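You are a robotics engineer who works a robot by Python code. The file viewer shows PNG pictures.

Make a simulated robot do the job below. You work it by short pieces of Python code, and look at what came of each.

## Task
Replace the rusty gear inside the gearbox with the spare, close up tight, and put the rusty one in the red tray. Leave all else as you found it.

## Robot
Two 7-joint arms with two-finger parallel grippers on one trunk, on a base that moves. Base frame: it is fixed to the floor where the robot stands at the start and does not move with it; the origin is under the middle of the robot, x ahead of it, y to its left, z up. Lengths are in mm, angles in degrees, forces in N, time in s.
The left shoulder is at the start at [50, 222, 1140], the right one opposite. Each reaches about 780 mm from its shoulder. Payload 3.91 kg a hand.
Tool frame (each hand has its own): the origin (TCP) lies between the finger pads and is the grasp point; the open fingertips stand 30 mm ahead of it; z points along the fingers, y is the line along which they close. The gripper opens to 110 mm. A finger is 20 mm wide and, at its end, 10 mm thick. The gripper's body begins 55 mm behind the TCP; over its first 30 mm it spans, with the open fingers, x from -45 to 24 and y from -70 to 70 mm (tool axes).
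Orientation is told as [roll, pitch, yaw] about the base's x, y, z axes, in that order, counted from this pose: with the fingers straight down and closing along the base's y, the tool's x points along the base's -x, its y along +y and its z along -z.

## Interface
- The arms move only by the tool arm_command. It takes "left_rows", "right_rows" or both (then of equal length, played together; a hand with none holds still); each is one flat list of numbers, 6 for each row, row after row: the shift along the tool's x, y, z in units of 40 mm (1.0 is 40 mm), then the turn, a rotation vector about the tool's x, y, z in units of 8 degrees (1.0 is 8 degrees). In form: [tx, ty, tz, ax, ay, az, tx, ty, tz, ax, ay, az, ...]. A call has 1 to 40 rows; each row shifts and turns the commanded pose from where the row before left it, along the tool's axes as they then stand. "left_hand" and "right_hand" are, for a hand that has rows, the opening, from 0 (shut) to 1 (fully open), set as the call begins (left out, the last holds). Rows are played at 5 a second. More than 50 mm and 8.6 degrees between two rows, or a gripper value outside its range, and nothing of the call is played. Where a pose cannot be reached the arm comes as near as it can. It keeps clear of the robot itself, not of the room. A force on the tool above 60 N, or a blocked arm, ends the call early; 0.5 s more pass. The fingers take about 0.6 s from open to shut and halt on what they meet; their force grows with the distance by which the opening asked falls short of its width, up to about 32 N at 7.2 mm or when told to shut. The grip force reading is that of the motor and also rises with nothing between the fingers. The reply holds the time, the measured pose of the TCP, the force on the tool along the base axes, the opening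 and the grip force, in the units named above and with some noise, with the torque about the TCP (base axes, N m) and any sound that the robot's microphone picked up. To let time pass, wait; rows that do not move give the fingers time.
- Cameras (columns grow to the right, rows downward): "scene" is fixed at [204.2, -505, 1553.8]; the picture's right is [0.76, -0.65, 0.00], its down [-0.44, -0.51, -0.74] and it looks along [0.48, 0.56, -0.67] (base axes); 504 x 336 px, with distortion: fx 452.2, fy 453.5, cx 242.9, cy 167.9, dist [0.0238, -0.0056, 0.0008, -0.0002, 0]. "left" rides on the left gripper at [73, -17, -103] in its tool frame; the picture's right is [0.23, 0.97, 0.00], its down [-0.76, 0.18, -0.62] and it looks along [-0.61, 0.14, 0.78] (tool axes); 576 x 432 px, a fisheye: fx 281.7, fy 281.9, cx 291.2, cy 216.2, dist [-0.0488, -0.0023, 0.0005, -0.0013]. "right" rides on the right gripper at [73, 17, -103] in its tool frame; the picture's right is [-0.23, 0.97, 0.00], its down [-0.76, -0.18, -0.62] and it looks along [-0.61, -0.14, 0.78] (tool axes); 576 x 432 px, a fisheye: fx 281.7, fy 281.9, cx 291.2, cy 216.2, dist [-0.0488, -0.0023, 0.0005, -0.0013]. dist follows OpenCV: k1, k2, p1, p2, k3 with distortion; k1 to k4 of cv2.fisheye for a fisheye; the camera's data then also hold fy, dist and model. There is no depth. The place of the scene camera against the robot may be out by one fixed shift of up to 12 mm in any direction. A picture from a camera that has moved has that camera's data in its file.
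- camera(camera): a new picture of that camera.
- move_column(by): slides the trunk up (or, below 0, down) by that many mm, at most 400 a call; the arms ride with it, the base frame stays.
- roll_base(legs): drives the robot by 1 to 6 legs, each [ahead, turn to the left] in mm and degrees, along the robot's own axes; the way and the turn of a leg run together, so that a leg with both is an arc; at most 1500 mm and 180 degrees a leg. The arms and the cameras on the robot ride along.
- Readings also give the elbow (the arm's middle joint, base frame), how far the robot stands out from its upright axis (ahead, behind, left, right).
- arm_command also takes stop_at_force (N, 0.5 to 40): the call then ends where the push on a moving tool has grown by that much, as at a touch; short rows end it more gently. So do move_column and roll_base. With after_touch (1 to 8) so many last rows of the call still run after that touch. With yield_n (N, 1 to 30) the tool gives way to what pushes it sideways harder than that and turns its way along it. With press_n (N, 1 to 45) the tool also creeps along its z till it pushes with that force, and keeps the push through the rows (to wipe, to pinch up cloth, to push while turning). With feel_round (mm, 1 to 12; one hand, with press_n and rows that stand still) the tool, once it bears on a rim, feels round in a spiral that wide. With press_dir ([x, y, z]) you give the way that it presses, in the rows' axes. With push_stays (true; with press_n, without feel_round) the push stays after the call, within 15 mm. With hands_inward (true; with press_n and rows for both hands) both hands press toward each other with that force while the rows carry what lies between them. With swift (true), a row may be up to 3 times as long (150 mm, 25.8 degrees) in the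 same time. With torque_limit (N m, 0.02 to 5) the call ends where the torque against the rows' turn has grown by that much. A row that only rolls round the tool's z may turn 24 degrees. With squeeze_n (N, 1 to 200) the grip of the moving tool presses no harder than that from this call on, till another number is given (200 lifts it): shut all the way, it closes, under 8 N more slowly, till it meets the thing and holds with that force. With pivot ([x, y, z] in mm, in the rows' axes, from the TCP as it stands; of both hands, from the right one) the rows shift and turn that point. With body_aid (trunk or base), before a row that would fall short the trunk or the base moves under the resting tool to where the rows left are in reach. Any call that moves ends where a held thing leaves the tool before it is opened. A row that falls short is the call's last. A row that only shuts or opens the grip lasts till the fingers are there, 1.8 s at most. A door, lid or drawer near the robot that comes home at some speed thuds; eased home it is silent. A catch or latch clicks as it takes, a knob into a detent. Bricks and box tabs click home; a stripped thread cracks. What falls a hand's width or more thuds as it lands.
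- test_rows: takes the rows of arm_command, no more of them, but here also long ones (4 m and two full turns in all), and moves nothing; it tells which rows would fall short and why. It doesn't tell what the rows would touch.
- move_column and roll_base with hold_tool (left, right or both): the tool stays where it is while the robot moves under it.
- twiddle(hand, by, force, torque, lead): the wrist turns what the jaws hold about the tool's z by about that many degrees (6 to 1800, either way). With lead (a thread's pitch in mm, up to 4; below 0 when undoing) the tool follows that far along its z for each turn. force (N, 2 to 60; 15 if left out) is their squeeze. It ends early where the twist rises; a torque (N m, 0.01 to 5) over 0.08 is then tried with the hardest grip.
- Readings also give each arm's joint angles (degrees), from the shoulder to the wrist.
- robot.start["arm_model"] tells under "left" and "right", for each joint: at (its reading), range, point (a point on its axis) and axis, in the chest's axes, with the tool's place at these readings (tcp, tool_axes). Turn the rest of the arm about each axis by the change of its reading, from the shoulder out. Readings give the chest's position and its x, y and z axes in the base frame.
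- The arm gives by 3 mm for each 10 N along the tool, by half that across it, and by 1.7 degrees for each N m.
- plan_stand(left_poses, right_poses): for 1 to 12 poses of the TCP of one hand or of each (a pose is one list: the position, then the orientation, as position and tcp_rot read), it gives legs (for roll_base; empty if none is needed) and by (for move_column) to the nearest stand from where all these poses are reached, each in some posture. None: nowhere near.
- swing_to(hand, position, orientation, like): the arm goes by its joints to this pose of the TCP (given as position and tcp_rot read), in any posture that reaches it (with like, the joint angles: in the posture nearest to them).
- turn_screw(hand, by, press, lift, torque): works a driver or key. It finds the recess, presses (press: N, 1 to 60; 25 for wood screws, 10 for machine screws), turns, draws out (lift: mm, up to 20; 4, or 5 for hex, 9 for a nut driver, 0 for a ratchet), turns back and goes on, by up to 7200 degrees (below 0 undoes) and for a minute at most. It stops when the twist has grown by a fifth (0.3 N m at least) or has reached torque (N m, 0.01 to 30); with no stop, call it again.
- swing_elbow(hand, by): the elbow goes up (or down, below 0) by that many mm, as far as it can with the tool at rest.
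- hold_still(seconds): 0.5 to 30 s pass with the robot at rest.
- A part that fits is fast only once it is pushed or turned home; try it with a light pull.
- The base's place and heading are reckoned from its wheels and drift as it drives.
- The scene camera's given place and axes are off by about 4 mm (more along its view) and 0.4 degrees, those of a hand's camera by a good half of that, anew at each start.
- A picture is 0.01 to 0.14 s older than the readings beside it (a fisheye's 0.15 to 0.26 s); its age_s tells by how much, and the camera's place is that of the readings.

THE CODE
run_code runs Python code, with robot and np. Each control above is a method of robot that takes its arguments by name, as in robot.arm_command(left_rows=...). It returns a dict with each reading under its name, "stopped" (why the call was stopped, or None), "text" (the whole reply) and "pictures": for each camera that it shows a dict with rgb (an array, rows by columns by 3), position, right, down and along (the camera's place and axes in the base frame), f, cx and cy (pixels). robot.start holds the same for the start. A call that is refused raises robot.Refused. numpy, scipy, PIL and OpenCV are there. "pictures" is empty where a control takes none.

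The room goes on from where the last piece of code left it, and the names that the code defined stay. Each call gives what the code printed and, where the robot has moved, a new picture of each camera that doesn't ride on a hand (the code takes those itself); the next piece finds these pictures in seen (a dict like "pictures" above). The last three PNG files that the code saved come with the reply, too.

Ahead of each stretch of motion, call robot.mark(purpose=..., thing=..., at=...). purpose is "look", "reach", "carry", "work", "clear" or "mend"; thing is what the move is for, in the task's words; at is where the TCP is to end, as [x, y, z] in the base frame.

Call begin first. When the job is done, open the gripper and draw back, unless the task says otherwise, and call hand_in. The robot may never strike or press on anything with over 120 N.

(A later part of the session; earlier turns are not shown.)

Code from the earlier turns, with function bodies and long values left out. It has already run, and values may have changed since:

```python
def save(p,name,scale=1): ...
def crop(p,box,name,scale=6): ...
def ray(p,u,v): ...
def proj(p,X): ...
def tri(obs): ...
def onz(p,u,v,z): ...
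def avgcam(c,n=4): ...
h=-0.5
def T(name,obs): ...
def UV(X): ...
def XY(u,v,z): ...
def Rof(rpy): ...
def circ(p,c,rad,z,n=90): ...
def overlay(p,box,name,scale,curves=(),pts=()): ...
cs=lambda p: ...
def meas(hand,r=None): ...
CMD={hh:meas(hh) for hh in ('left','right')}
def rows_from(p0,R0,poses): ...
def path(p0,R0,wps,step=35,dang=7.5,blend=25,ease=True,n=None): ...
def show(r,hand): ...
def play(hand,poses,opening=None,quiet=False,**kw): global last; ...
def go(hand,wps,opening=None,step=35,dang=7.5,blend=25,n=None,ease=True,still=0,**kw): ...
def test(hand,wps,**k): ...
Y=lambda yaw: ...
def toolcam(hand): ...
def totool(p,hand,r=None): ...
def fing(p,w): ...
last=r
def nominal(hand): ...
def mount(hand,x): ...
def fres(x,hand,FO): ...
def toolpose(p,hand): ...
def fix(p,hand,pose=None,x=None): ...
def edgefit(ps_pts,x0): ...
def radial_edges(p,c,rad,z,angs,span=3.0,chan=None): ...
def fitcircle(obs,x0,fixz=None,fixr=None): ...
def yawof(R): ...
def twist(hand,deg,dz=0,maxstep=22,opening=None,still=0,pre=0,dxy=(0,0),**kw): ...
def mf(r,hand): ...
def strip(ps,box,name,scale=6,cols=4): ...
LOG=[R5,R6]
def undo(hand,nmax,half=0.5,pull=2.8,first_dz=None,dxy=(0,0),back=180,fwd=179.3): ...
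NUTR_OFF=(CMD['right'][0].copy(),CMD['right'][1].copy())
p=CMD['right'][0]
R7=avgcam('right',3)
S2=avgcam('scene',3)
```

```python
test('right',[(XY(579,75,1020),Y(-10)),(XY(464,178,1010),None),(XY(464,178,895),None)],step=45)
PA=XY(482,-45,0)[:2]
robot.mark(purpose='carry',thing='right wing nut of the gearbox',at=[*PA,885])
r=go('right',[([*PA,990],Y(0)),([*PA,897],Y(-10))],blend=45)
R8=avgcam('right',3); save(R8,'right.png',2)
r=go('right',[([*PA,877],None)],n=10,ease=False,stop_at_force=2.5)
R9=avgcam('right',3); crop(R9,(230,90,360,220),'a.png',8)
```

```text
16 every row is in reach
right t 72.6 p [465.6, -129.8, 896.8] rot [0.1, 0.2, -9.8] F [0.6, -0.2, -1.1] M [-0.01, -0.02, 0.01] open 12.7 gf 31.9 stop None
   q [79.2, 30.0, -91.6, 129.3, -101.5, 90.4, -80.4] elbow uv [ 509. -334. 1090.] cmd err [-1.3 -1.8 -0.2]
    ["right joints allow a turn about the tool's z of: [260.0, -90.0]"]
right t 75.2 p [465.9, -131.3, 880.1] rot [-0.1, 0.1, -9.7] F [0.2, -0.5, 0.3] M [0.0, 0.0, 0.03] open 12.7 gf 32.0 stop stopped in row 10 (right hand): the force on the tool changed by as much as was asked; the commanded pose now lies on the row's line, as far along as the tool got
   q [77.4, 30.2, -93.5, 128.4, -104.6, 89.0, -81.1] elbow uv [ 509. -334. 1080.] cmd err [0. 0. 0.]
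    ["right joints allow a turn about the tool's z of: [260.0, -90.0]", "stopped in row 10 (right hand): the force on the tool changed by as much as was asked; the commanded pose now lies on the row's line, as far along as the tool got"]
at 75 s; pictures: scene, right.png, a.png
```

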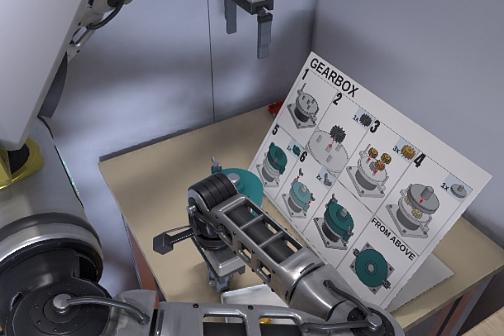

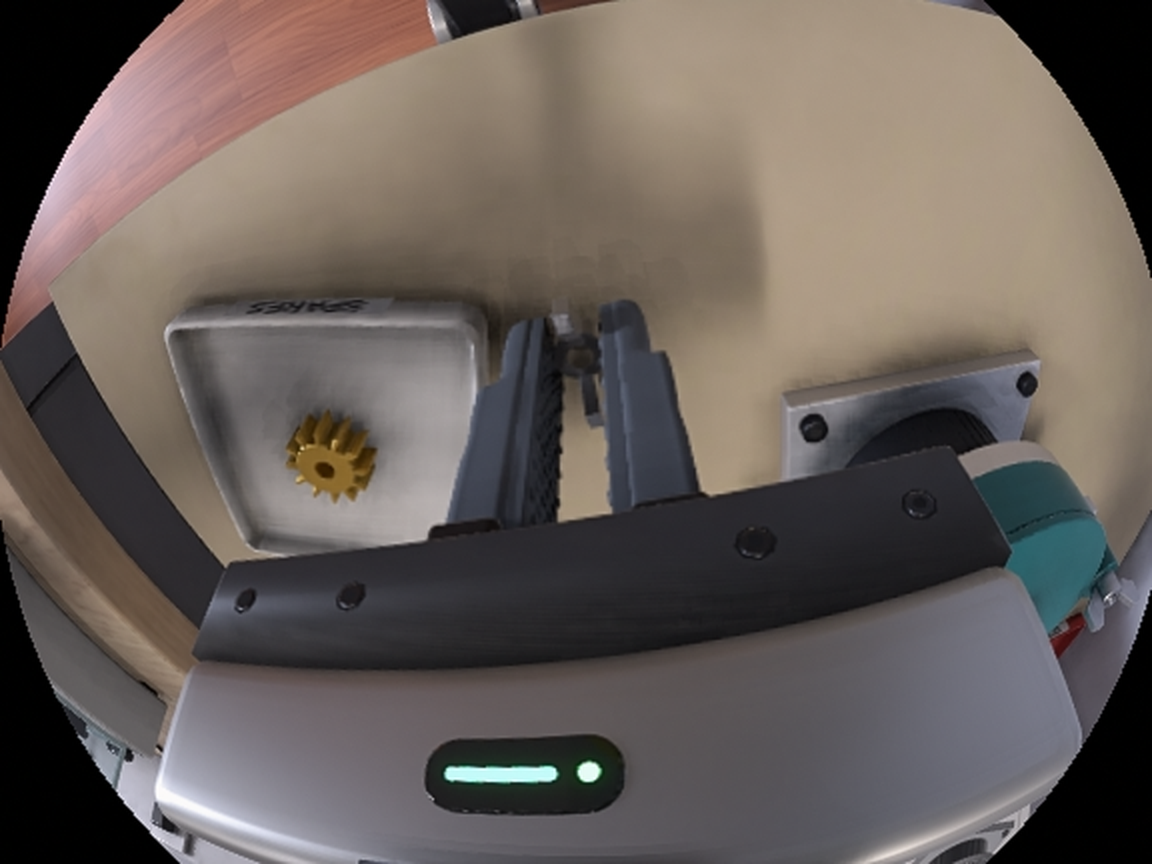

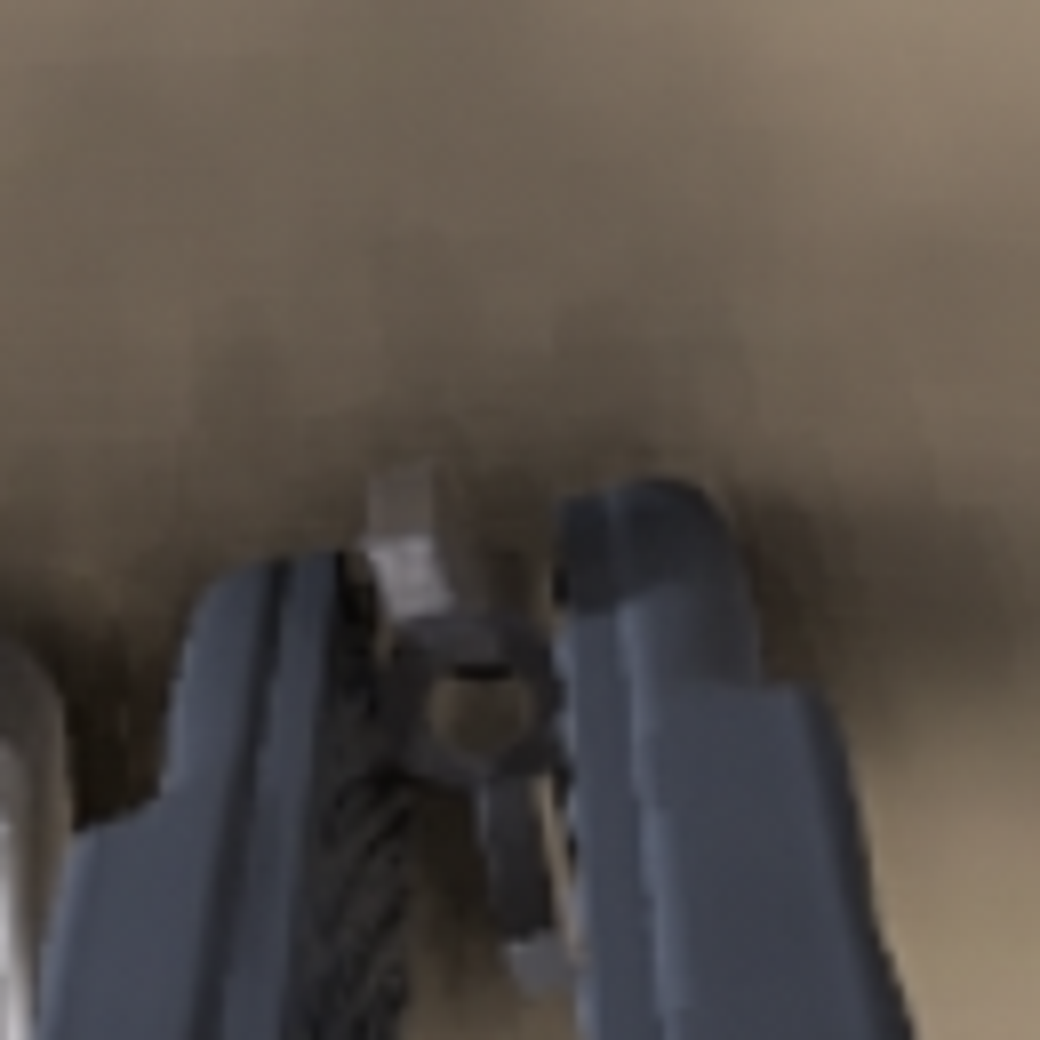

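```python
def play(hand,poses,opening=None,quiet=False,**kw):
    global last
    p0=CMD[hand][0]
    a={hand+'_rows':rows_from(*CMD[hand],poses)}
    if opening is not None: a[hand+'_hand']=opening/110
    r=robot.arm_command(**a,**kw); last=r
    CMD[hand]=poses[-1]
    m=meas(hand,r)
    if r['stopped'] and "row's line" in r['stopped'] and np.linalg.norm(poses[-1][0]-p0)>1:
        d=poses[-1][0]-p0; d/=np.linalg.norm(d); CMD[hand]=(p0+d*((m[0]-p0)@d),poses[-1][1])
    elif r['stopped']: CMD[hand]=m
    elif 'press_n' in kw: CMD[hand]=(np.array([*poses[-1][0][:2],m[0][2]]),poses[-1][1])
    if not quiet: show(r,hand)
    return r
CMD['right']=(np.array([*PA,880.1]),Y(-10)); PA_pose=CMD['right']
robot.mark(purpose='clear',thing='right wing nut of the gearbox',at=[*PA,920])
r=play('right',[CMD['right']],opening=26)
RA=avgcam('right',2); crop(RA,(230,90,360,220),'a.png',8)
NL=np.array([598.0,40.7])
r=go('right',[([*PA,925],None)],n=3,quiet=True)
robot.mark(purpose='reach',thing='left wing nut of the gearbox',at=[*NL,992])
r=go('right',[([*PA,1015],Y(-30)),([*NL,1015],Y(-95)),([*NL,992],Y(-100))],opening=42,blend=50,still=1)
R10=avgcam('right',3); R10c=fix(R10,'right'); print(toolpose(R10,'right')[0])
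save(R10,'right.png',2); overlay(R10,(230,100,360,220),'b.png',10,[circ(R10c,(597,39.5),7,943.5),circ(R10c,(597,39.5),10.5,931)])
```

```text
right t 75.7 p [465.9, -131.3, 880.0] rot [-0.1, 0.1, -9.7] F [0.4, -0.5, 0.7] M [0.01, 0.01, -0.01] open 25.8 gf 0.0 stop None
   q [77.4, 30.2, -93.5, 128.4, -104.6, 89.0, -81.1] elbow uv [ 509. -334. 1080.] cmd err [-1.  -3.3 -0.1]
    ['left_mean force: [-0.3, -0.17, -0.03]', 'right_mean force: [0.22, 0.11, 0.19]', "right joints allow a turn about the tool's z of: [260.0, -90.0]"]
right t 80.0 p [595.6, 38.3, 992.8] rot [0.0, 0.1, -99.9] F [-0.3, 0.1, 1.1] M [0.03, 0.05, 0.02] open 42.0 gf 0.1 stop None
   q [93.7, -7.6, -86.0, 77.2, -87.1, 94.2, -4.6] elbow uv [ 538. -143. 1161.] cmd err [-2.4 -2.4  0.8]
    ["right joints allow a turn about the tool's z of: [180.0, -160.0]"]
[596.85216584  38.88587561 991.99243032]
at 80 s; pictures: scene, a.png, right.png, b.png
```

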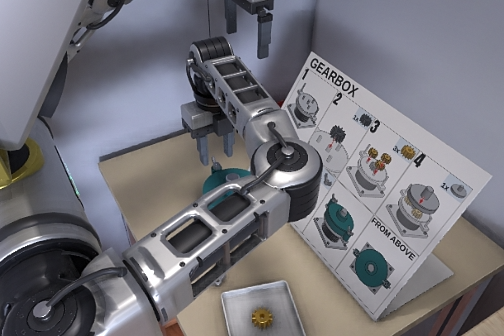

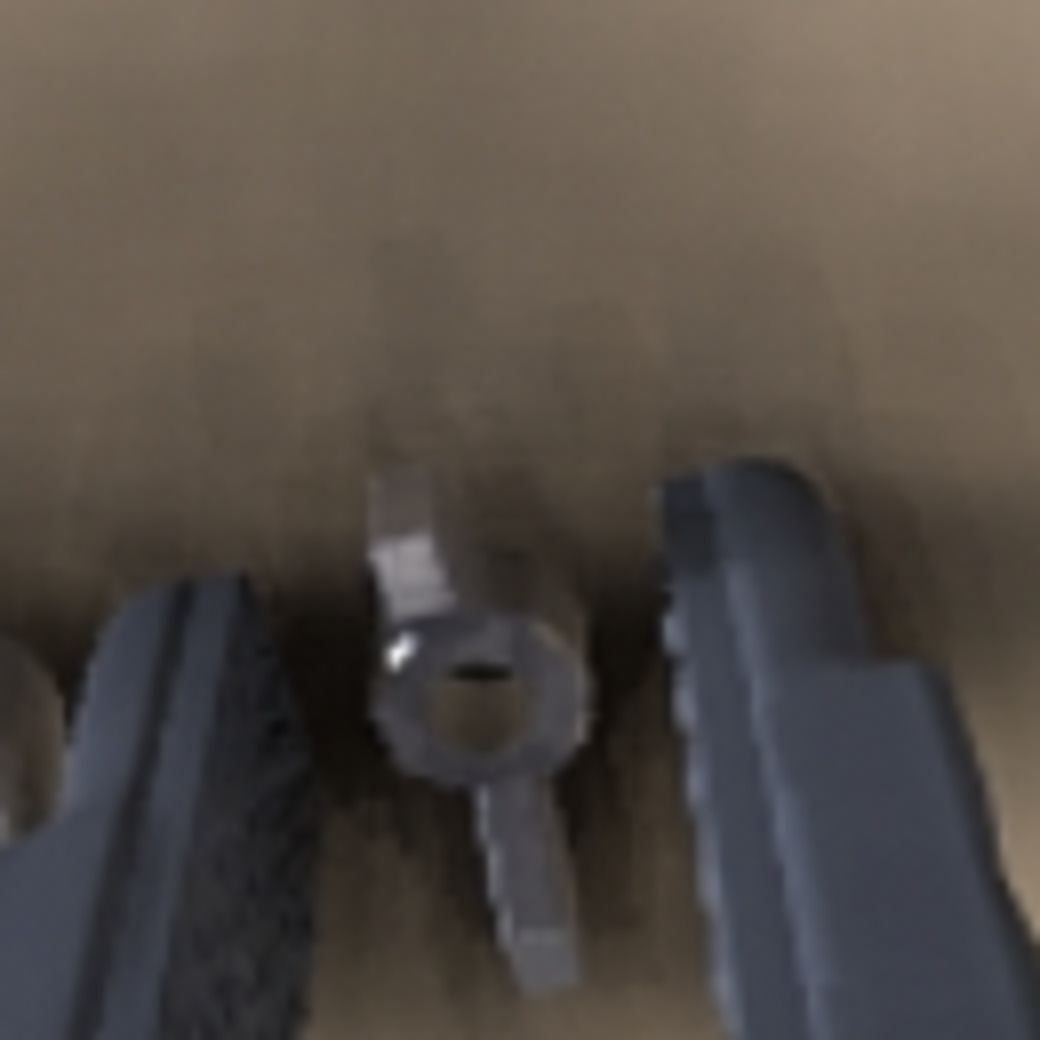

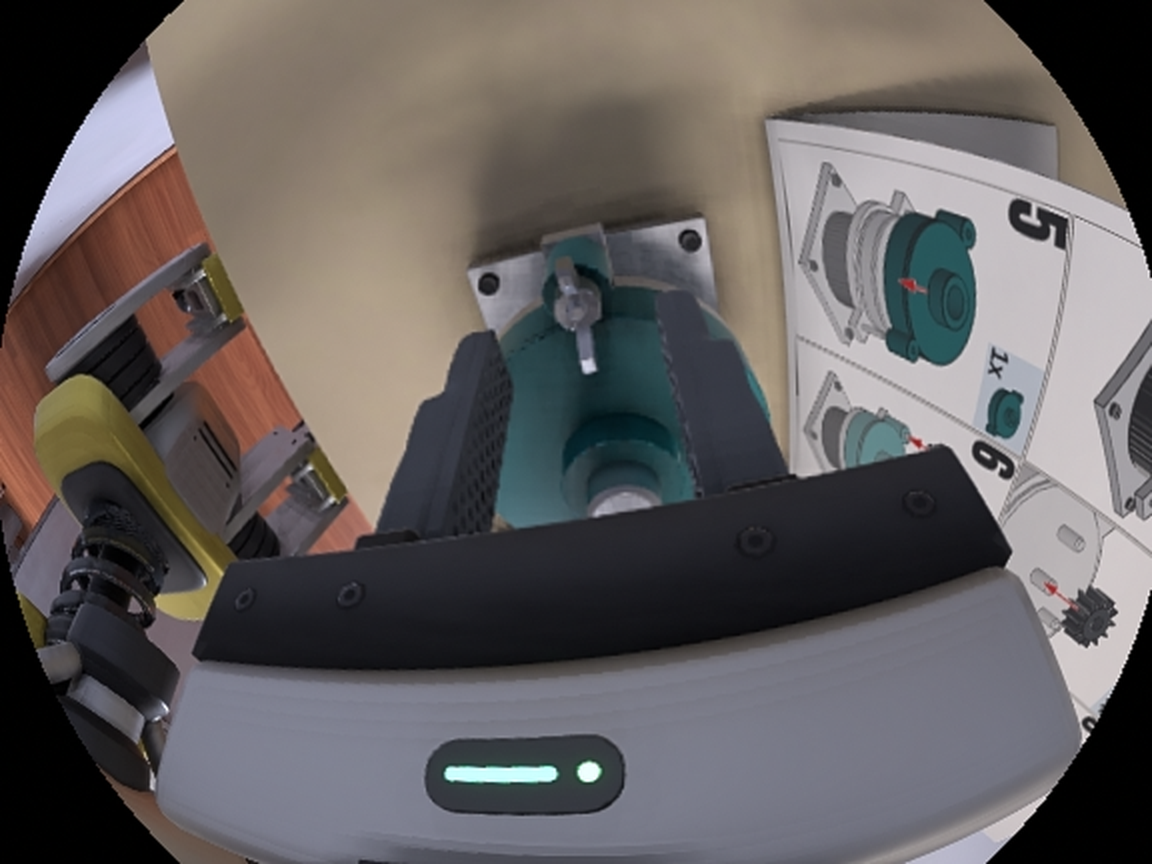

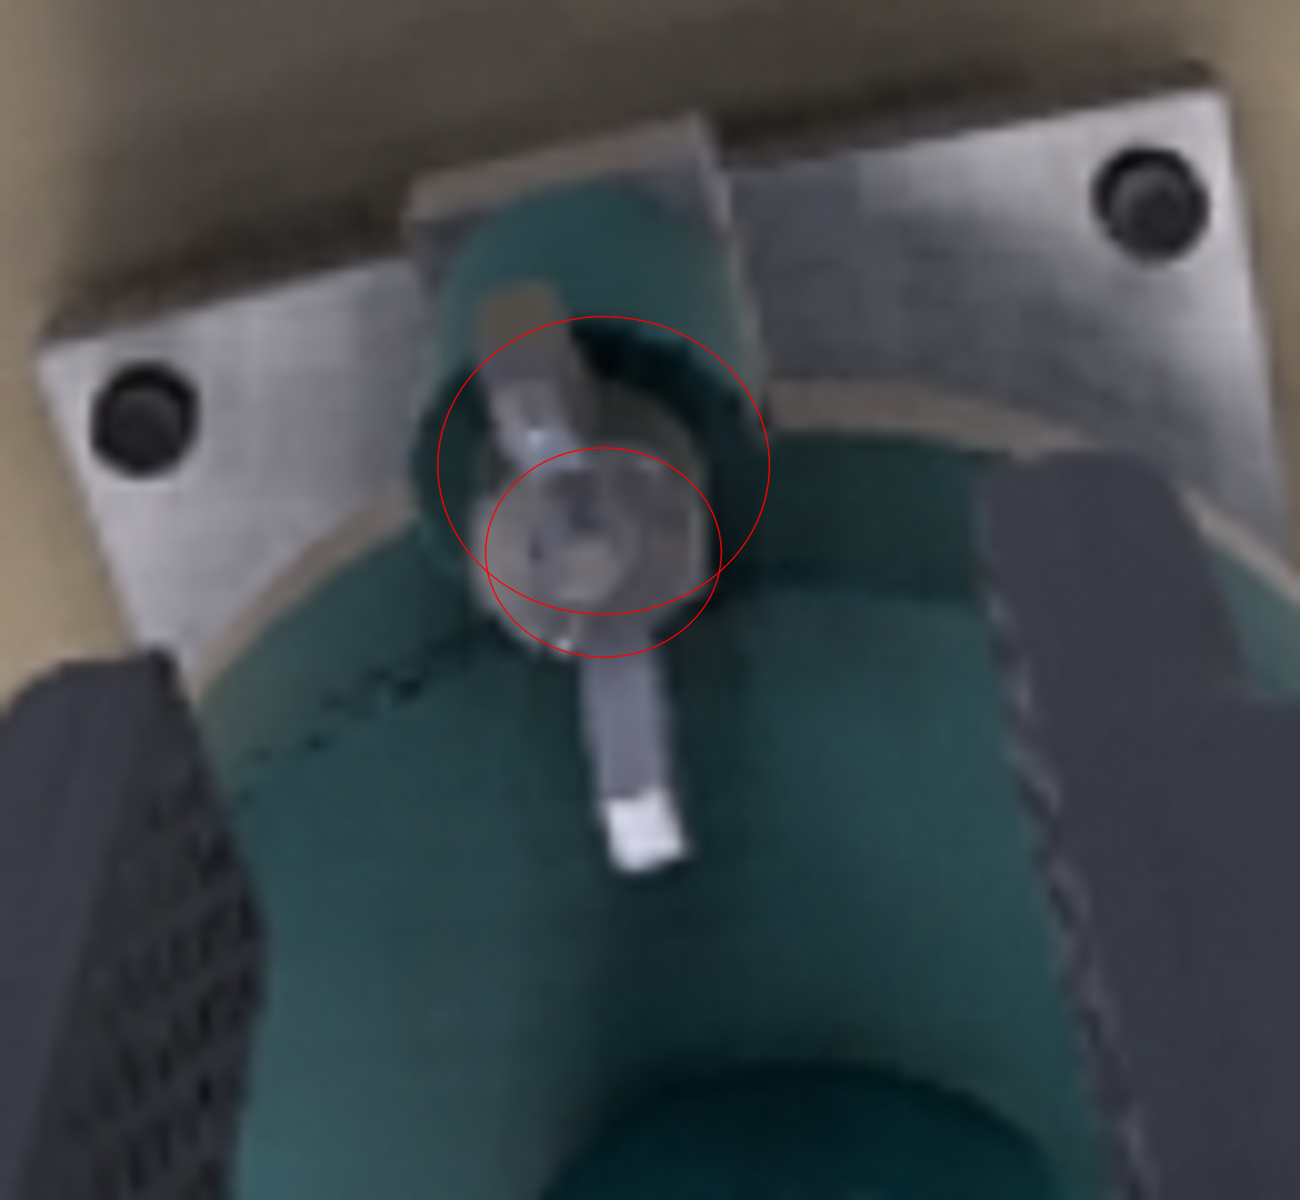

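```python
X=onz(R10c,230+588/10+h,100+550/10+h,943.5); tp=toolpose(R10,'right')[0]; print(X,X-tp)
tgt=CMD['right'][0]+np.array([*((X-tp)[:2]+[0.3,0.7]),967.0-992.3]); print(tgt)
robot.mark(purpose='reach',thing='left wing nut of the gearbox',at=list(tgt))
r=go('right',[(tgt+[0,0,12],None),(tgt,None)],opening=26,step=12,blend=5)
r=play('right',[CMD['right']]*2,opening=0)
R11=avgcam('right',2); crop(R11,(230,110,360,220),'a.png',8)
if 11.5<r['right_opening']<14.5 and np.linalg.norm(mf(r,'right'))<10:
    robot.mark(purpose='work',thing='left wing nut of the gearbox',at=list(tgt))
    r=twist('right',150,dz=0.45,maxstep=16,still=2)
    R12=avgcam('right',2); crop(R12,(230,110,360,220),'b.png',8)
```

```text
[596.28642761  40.08617216 943.5       ] [ -0.56573822   1.20029655 -48.49243032]
[597.73426178  42.60029655 966.7       ]
right t 81.3 p [596.5, 40.3, 968.0] rot [0.0, 0.1, -99.9] F [0.2, 0.9, -0.1] M [0.0, 0.0, 0.03] open 25.9 gf 0.0 stop None
   q [91.4, -7.6, -88.1, 77.6, -88.9, 92.0, -4.3] elbow uv [ 538. -141. 1145.] cmd err [-1.2 -2.3  1.3]
    ["right joints allow a turn about the tool's z of: [180.0, -160.0]"]
right t 82.1 p [596.5, 40.6, 967.7] rot [0.0, 0.1, -99.9] F [1.1, -0.6, -0.2] M [-0.02, -0.01, 0.01] open 12.9 gf 31.4 stop None
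   q [91.4, -7.7, -88.1, 77.5, -89.0, 92.0, -4.3] elbow uv [ 538. -141. 1145.] cmd err [-1.2 -2.   1. ]
    ['left_mean force: [-0.12, 0.14, -0.1]', 'right_mean force: [0.25, 0.02, -0.16]', "right joints allow a turn about the tool's z of: [180.0, -160.0]"]
right t 84.8 p [596.5, 40.7, 968.1] rot [-0.1, 0.1, 50.0] F [-2.3, -2.0, -0.7] M [0.04, -0.03, -0.03] open 12.9 gf 32.5 stop None
   q [91.4, -7.9, -88.0, 77.3, -89.1, 92.2, -154.3] elbow uv [ 538. -141. 1144.] cmd err [-1.2 -1.9  0.9]
    ['left_mean force: [-0.08, -0.22, -0.25]', 'right_mean force: [-2.58, -1.76, 0.42]', "right joints allow a turn about the tool's z of: [330.0, -10.0]"]
at 85 s; pictures: scene, a.png, b.png
```

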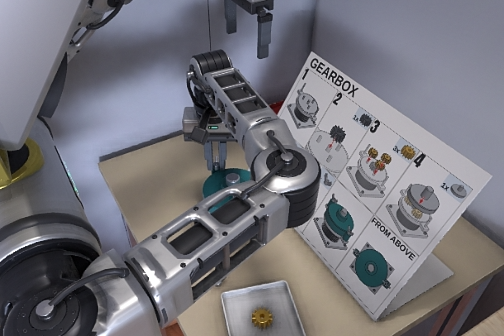

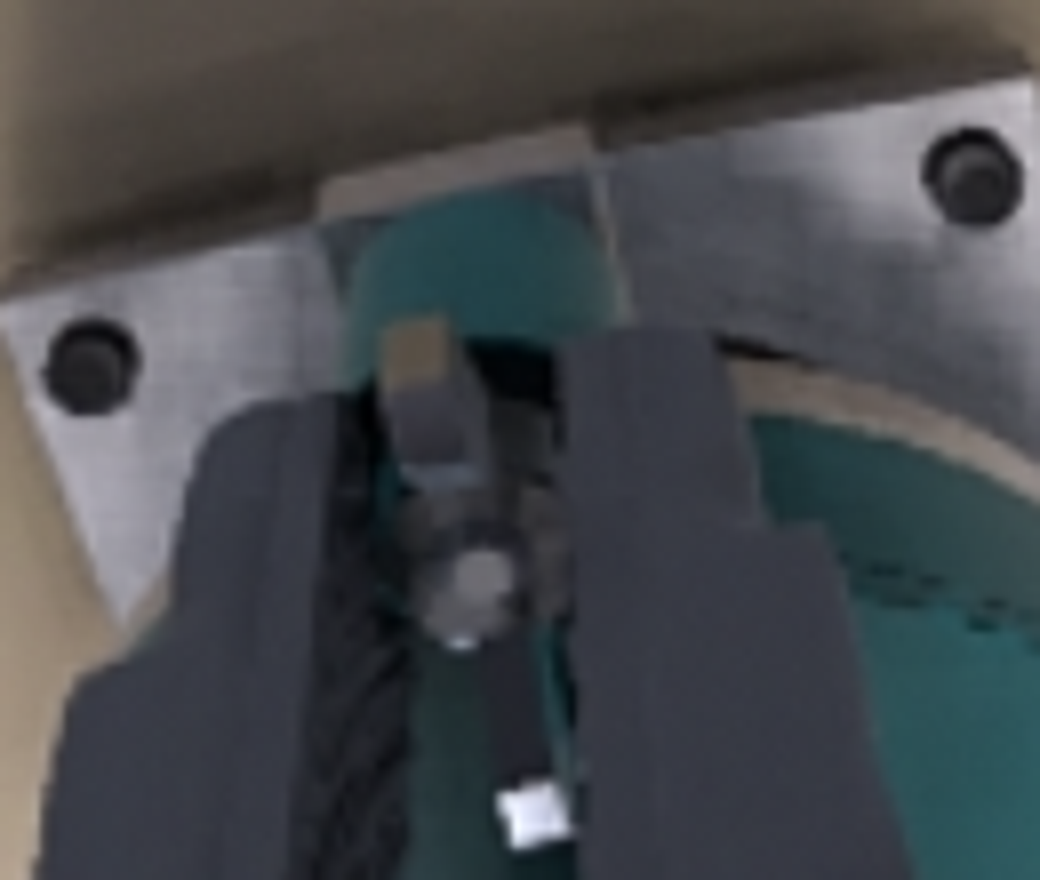

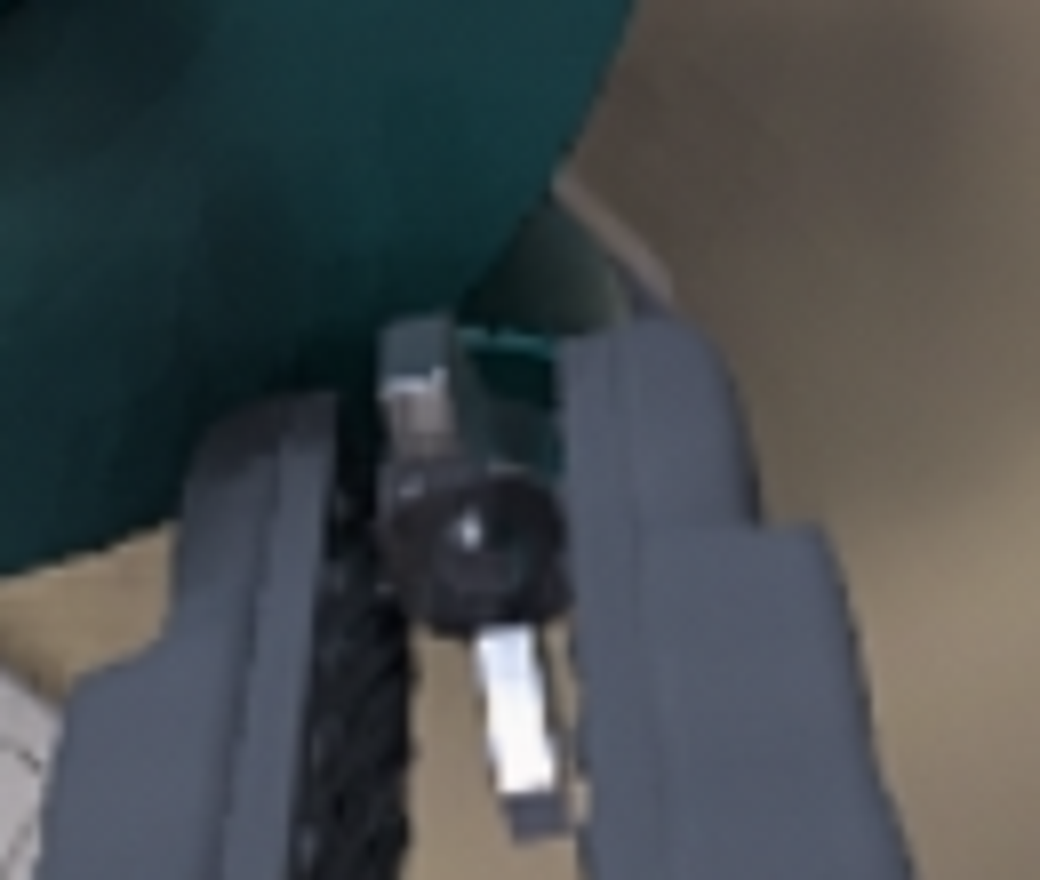

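```python
LOG=[]
print(undo('right',10,half=0.5,first_dz=0,dxy=(-0.25,-0.15)))
strip(LOG[-5:],(265,115,320,220),'a.png',6,5)
```

```text
0 90.9 cmd [597.48  42.45 970.45] z 968.0 [596.3, 39.5, 968.0] [0.0, 0.4, 50.2] F [-3.85 -3.35 -5.11] M [-0.07, 0.12, -0.02] open 12.9 None []
1 97.4 cmd [597.48  42.45 970.95] z 970.9 [596.5, 39.0, 969.3] [0.1, 0.5, 50.1] F [-4.95 -5.14 -6.22] M [-0.1, 0.12, -0.05] open 12.9 None []
2 103.8 cmd [597.48  42.45 971.45] z 970.3 [595.7, 40.0, 971.2] [0.3, 0.4, 50.3] F [-3.18 -3.18 -6.4 ] M [-0.11, 0.11, -0.06] open 13.0 None []
3 110.2 cmd [597.48  42.45 971.95] z 969.8 [597.2, 39.7, 971.5] [0.1, 0.3, 50.1] F [-3.73 -2.92 -3.81] M [-0.12, 0.05, 0.01] open 12.9 None []
4 116.7 cmd [597.48  42.45 972.45] z 971.7 [595.4, 40.1, 970.8] [0.3, 0.2, 50.3] F [-3.47 -3.16 -4.4 ] M [-0.11, 0.07, 0.01] open 12.7 None []
5 123.4 cmd [597.48  42.45 972.95] z 973.1 [596.0, 38.7, 972.8] [0.0, 0.5, 50.5] F [-3.54 -3.65 -4.88] M [-0.09, 0.07, -0.04] open 12.9 None []
6 129.8 cmd [597.48  42.45 973.45] z 973.1 [596.0, 39.0, 974.0] [-0.2, 0.2, 50.2] F [-3.25 -3.35 -5.25] M [-0.11, 0.1, -0.05] open 12.9 None []
7 136.3 cmd [597.48  42.45 973.95] z 974.1 [596.3, 41.0, 977.1] [0.1, 0.2, 50.2] F [-0.67 -0.48 -0.29] M [-0.02, 0.02, 0.02] open 12.9 None []
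True
at 136 s; pictures: scene, a.png
```

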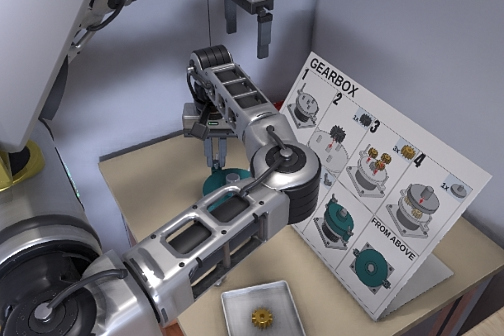

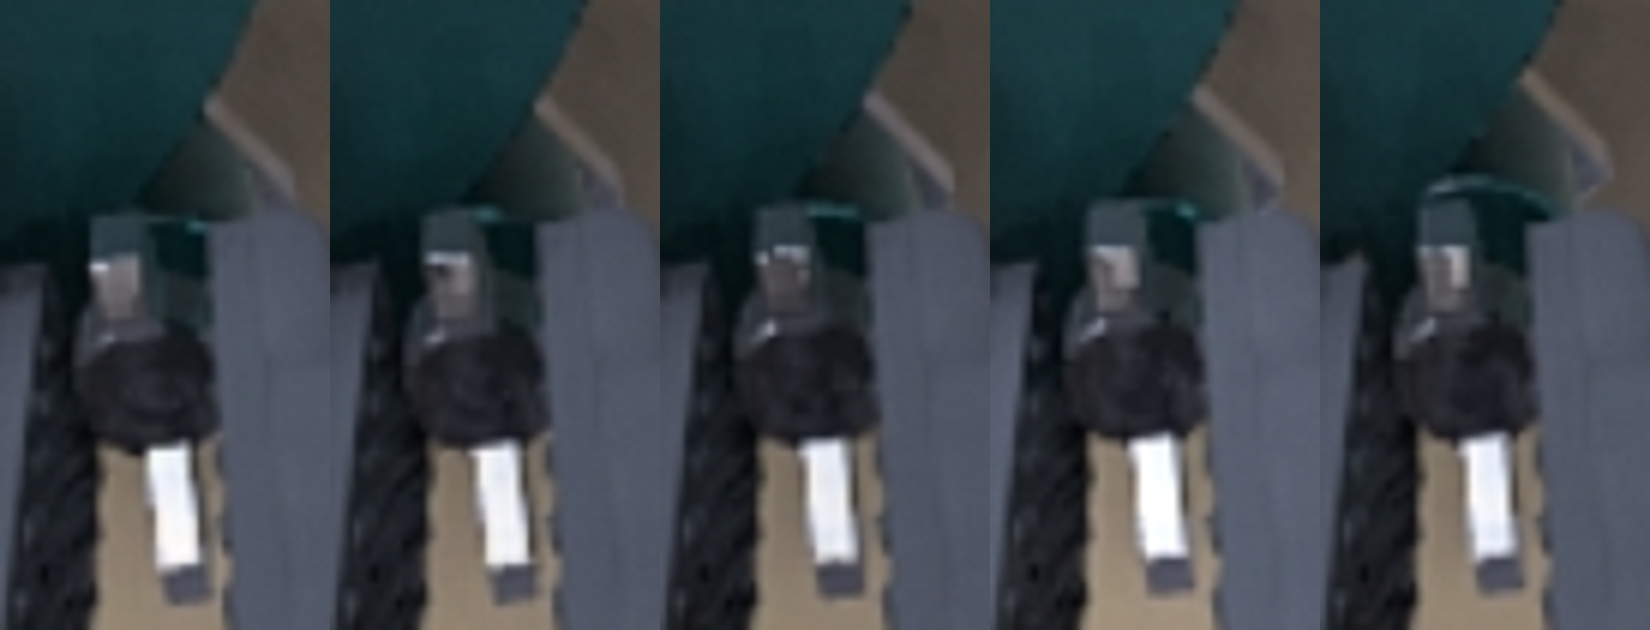

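```python
NUTL_OFF=(CMD['right'][0].copy(),CMD['right'][1].copy(),last['right_position'])
p=CMD['right'][0]
PB=XY(432,-42,0)[:2]
robot.mark(purpose='carry',thing='left wing nut of the gearbox',at=[*PB,880])
r=go('right',[(p+[0,0,20],None)],n=4,stop_at_force=7)
R13=avgcam('right',2); crop(R13,(230,90,360,220),'a.png',8)
if not r['stopped']:
    p=CMD['right'][0]
    r=go('right',[(p+[-5,-3,22],Y(46)),([*PB,1005],Y(0)),([*PB,893],Y(-10))],blend=45)
    R14=avgcam('right',2); save(R14,'right.png',2)
    r=go('right',[([*PB,871],None)],n=11,ease=False,stop_at_force=2.5)
    R15=avgcam('right',2); crop(R15,(230,90,360,270),'b.png',6)
```

```text
right t 137.7 p [597.1, 40.8, 997.4] rot [0.1, 0.1, 50.0] F [-0.5, 0.1, 0.2] M [-0.01, -0.03, -0.01] open 12.9 gf 31.2 stop None
   q [95.5, -8.1, -86.4, 76.2, -85.2, 94.0, -155.0] elbow uv [ 538. -142. 1166.] cmd err [-0.4 -1.7  3.4]
    ["right joints allow a turn about the tool's z of: [330.0, -10.0]"]
right t 140.7 p [415.0, -117.3, 896.7] rot [0.0, 0.1, -9.9] F [-0.1, 0.9, -0.7] M [-0.04, 0.0, 0.01] open 12.9 gf 32.0 stop None
   q [86.4, 26.1, -99.6, 137.8, -100.5, 84.9, -67.2] elbow uv [ 527. -318. 1115.] cmd err [-3.1 -0.9  3.7]
    ["right joints allow a turn about the tool's z of: [240.0, -100.0]"]
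right t 142.9 p [416.9, -118.3, 882.3] rot [-0.1, 0.1, -9.9] F [0.0, 0.6, -0.4] M [0.0, 0.0, -0.04] open 12.9 gf 32.0 stop stopped in row 9 (right hand): the force on the tool changed by as much as was asked; the commanded pose now lies on the row's line, as far along as the tool got
   q [84.7, 26.1, -101.5, 136.9, -103.3, 84.0, -67.8] elbow uv [ 523. -316. 1107.] cmd err [-1.2 -1.9  0. ]
    ["right joints allow a turn about the tool's z of: [250.0, -100.0]", "stopped in row 9 (right hand): the force on the tool changed by as much as was asked; the commanded pose now lies on the row's line, as far along as the tool got"]
at 143 s; pictures: scene, a.png, right.png, b.png
```

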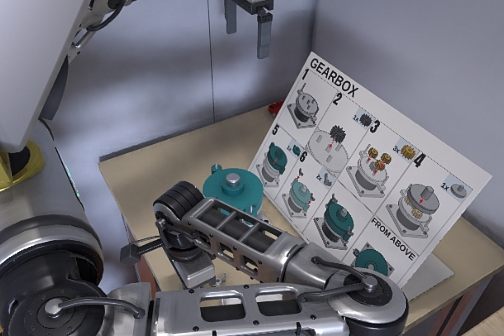

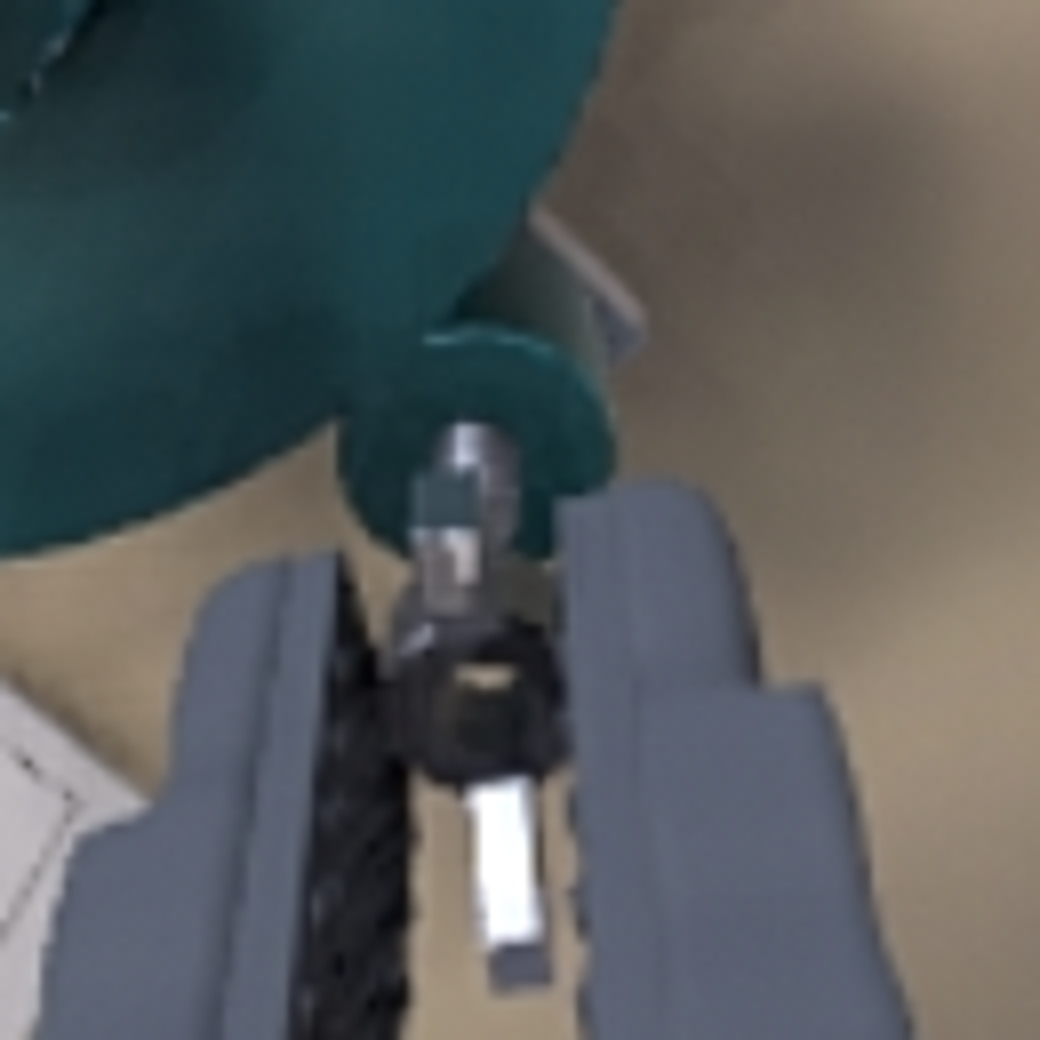

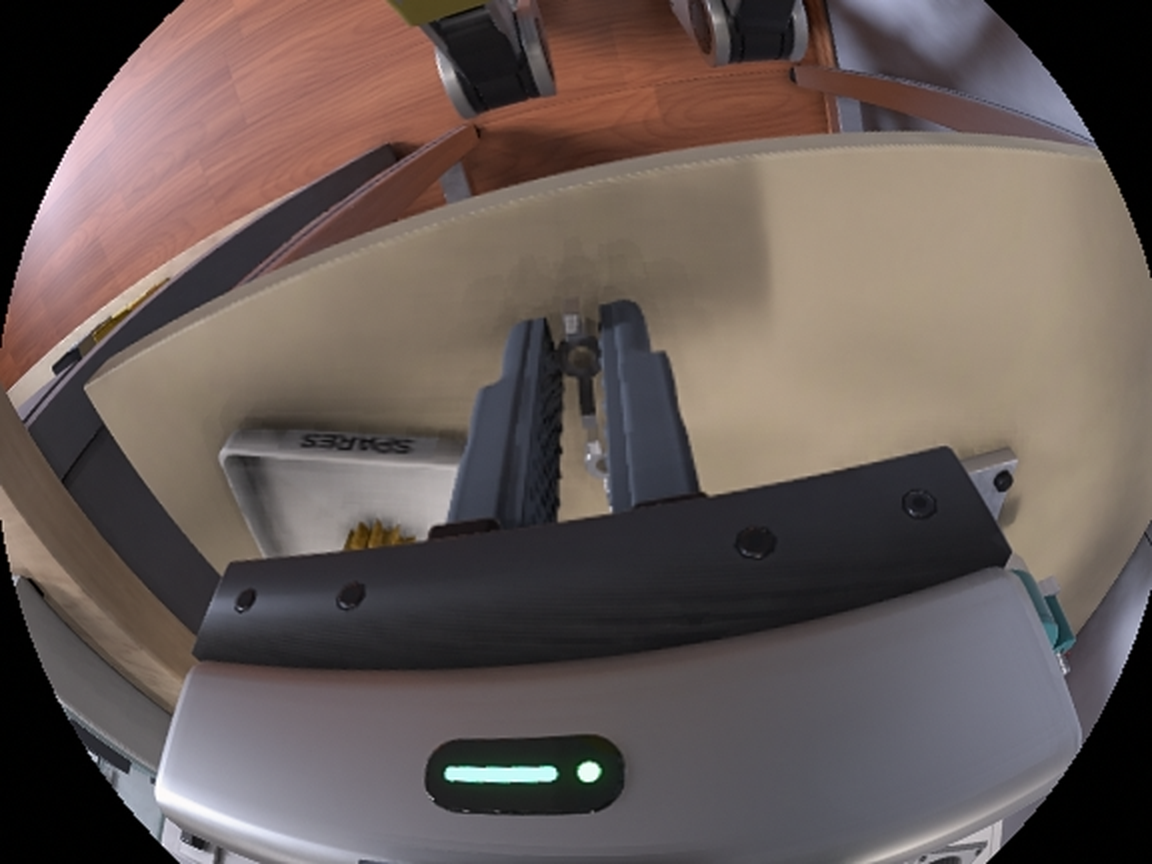

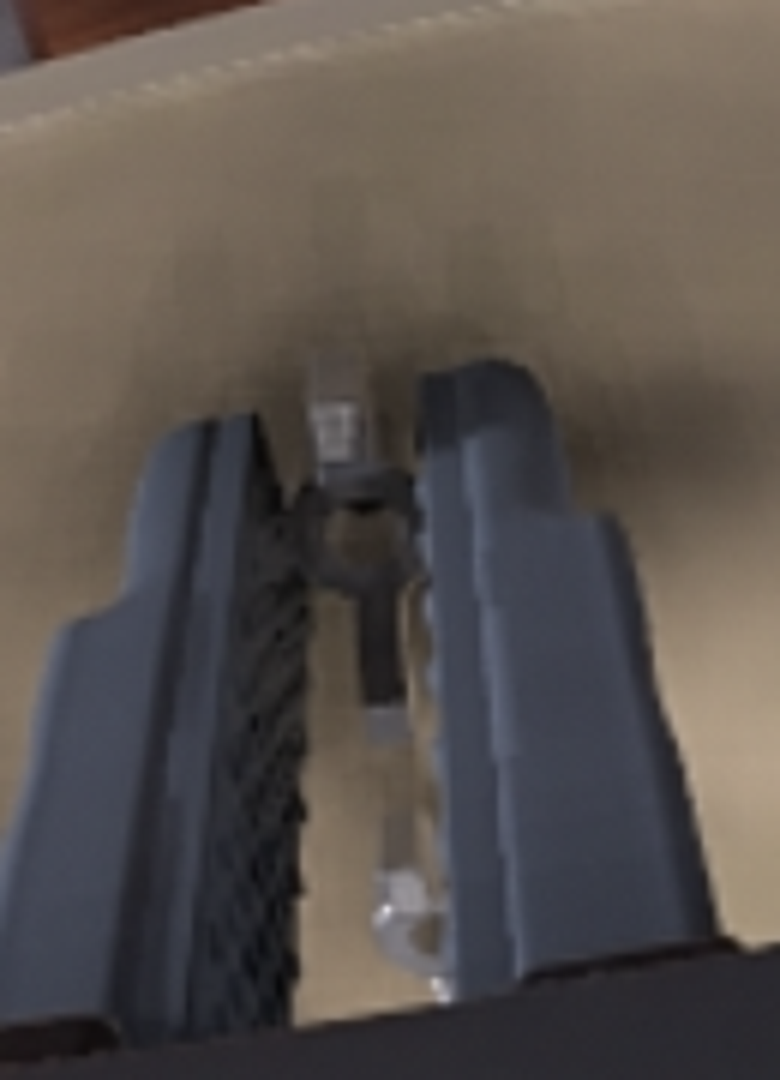

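```python
PB_pose=CMD['right']; PB_meas=last['right_position']
G=np.array([584.9,-27.1])
robot.mark(purpose='clear',thing='left wing nut of the gearbox',at=[*PB,920])
r=play('right',[CMD['right']],opening=26,quiet=True)
RB=avgcam('right',2)
r=go('right',[([*PB,925],None)],n=3,quiet=True)
GC=G+[1.3,1.9]
robot.mark(purpose='reach',thing='cover of the gearbox',at=[*GC,1000])
r=go('right',[([*PB,1020],None),([*GC,1020],None),([*GC,1000],None)],opening=60,blend=55,still=1)
R16=avgcam('right',3); R16c=fix(R16,'right'); print(toolpose(R16,'right')[0])
crop(RB,(230,90,360,270),'a.png',6)
overlay(R16,(160,50,420,260),'b.png',5,[circ(R16c,G,58.7,934),circ(R16c,G,21.7,949.5),circ(R16c,G,10.5,964)])
```

```text
right t 147.3 p [584.1, -25.4, 1000.3] rot [-0.1, 0.1, -9.9] F [-0.6, -0.2, 0.0] M [0.03, 0.0, 0.0] open 60.0 gf 0.1 stop None
   q [96.8, 5.2, -87.1, 91.0, -83.1, 93.4, -93.5] elbow uv [ 543. -207. 1174.] cmd err [-2.1 -0.2  0.3]
    ["right joints allow a turn about the tool's z of: [270.0, -70.0]"]
[ 583.86004616  -26.17581129 1000.90350857]
at 147 s; pictures: scene, a.png, b.png
```

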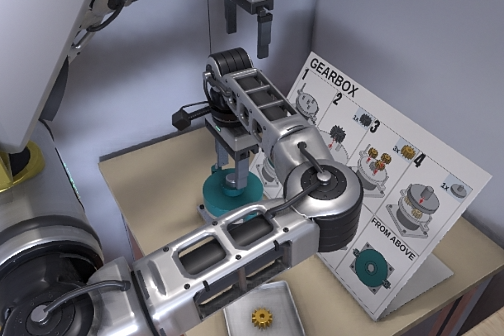

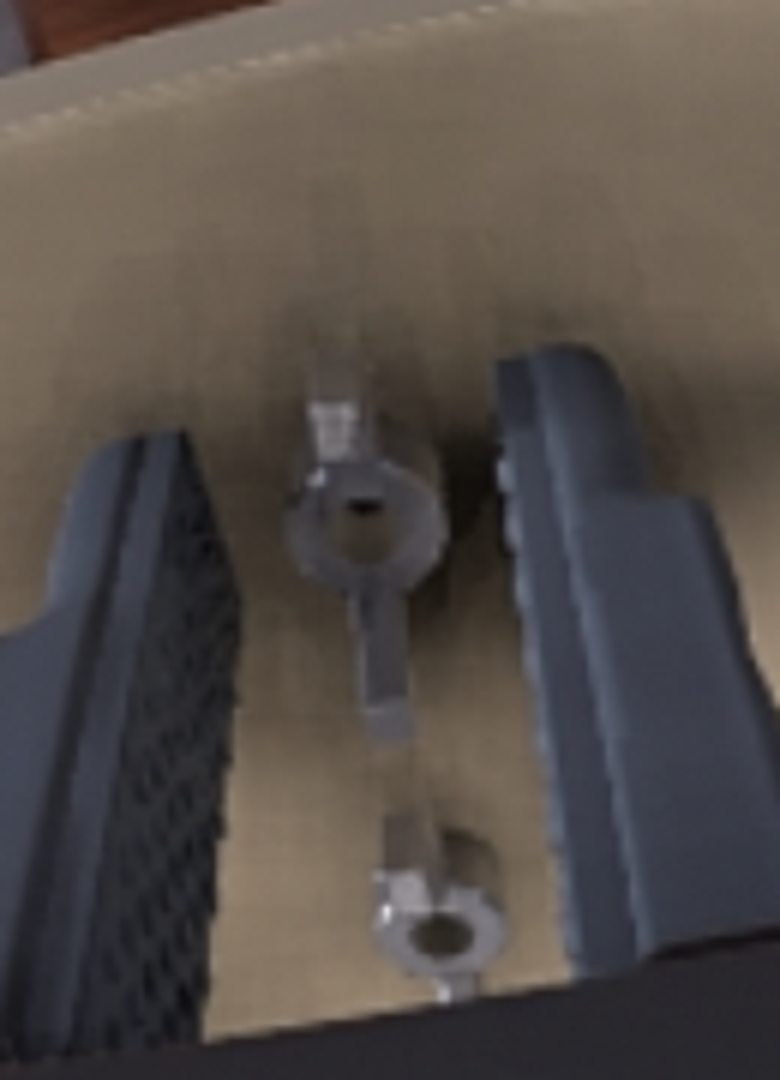

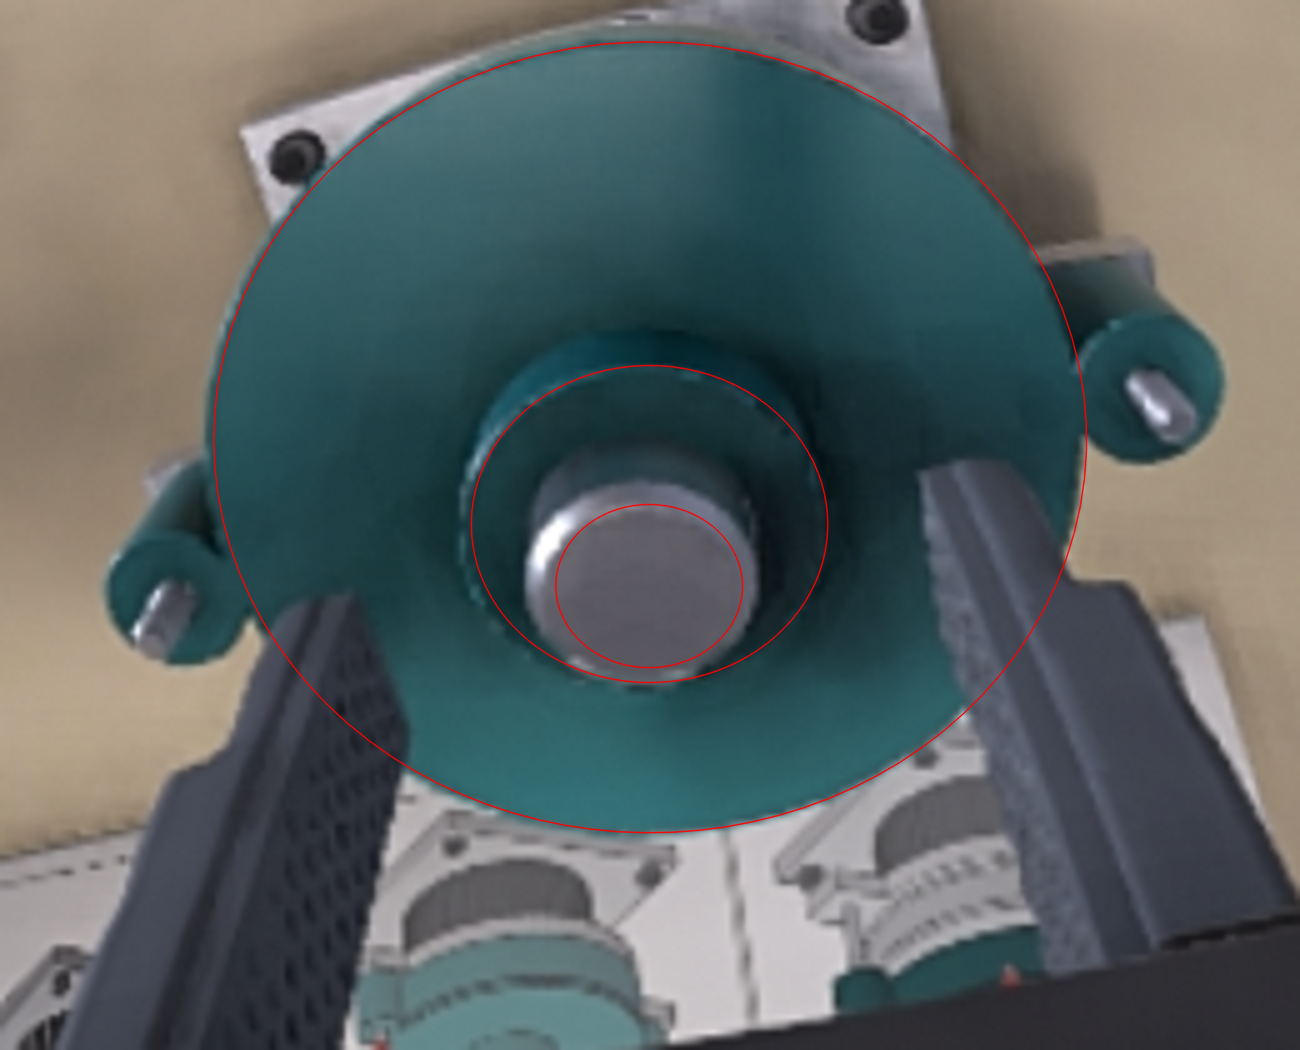

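```python
tgt=CMD['right'][0]+[1.1,-1.5,-33]
robot.mark(purpose='reach',thing='cover of the gearbox',at=list(tgt))
r=go('right',[(tgt+[0,0,15],None),(tgt,None)],opening=54,step=14,blend=5)
r=play('right',[CMD['right']]*2,opening=0)
R17=avgcam('right',2); R17c=fix(R17,'right'); COVER_ON=(CMD['right'],last['right_position'],toolpose(R17,'right')[0]); print(COVER_ON)
crop(R17,(130,50,450,280),'a.png',4)
if 39<r['right_opening']<46 and np.linalg.norm(mf(r,'right'))<10:
    robot.mark(purpose='carry',thing='cover of the gearbox',at=list(tgt+[0,0,72]))
    r=go('right',[(tgt+[0,0,42],None)],n=8,stop_at_force=15)
    R18=avgcam('right',2); crop(R18,(130,50,450,280),'b.png',4)
    S=avgcam('scene',2); crop(S,(185,140,285,260),'c.png',8)
```

```text
right t 148.6 p [586.0, -29.5, 968.1] rot [-0.1, 0.1, -9.9] F [0.1, -0.3, 0.1] M [0.02, 0.04, -0.02] open 54.0 gf 0.1 stop None
   q [93.7, 5.8, -89.8, 91.9, -86.3, 90.4, -93.6] elbow uv [ 546. -212. 1154.] cmd err [-1.3 -2.8  1.1]
    ["right joints allow a turn about the tool's z of: [300.0, -70.0]"]
right t 149.4 p [586.1, -29.0, 968.1] rot [0.0, 0.1, -9.8] F [0.7, 0.5, 0.5] M [0.04, 0.14, 0.07] open 43.6 gf 32.7 stop None
   q [93.6, 5.8, -89.8, 91.9, -86.3, 90.3, -93.6] elbow uv [ 546. -212. 1154.] cmd err [-1.2 -2.3  1.1]
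    ['left_mean force: [0.15, 0.41, 0.13]', 'right_mean force: [-0.05, 0.55, 0.04]', "right joints allow a turn about the tool's z of: [300.0, -70.0]"]
((array([587.3, -26.7, 967. ]), array([[-0.98480775,  0.17364818,  0.        ],
       [ 0.17364818,  0.98480775,  0.        ],
       [ 0.        ,  0.        , -1.        ]])), [586.1, -29.0, 968.1], array([585.98369543, -28.45292093, 967.85109737]))
right t 151.6 p [587.8, -28.3, 1009.0] rot [0.0, 0.0, -9.9] F [0.2, 0.0, -3.1] M [-0.01, -0.06, 0.01] open 43.6 gf 32.2 stop None
   q [97.5, 5.6, -86.3, 90.5, -82.4, 94.3, -94.2] elbow uv [ 545. -211. 1175.] cmd err [ 0.5 -1.6  0. ]
    ["right joints allow a turn about the tool's z of: [270.0, -70.0]"]
at 152 s; pictures: scene, a.png, b.png, c.png
```

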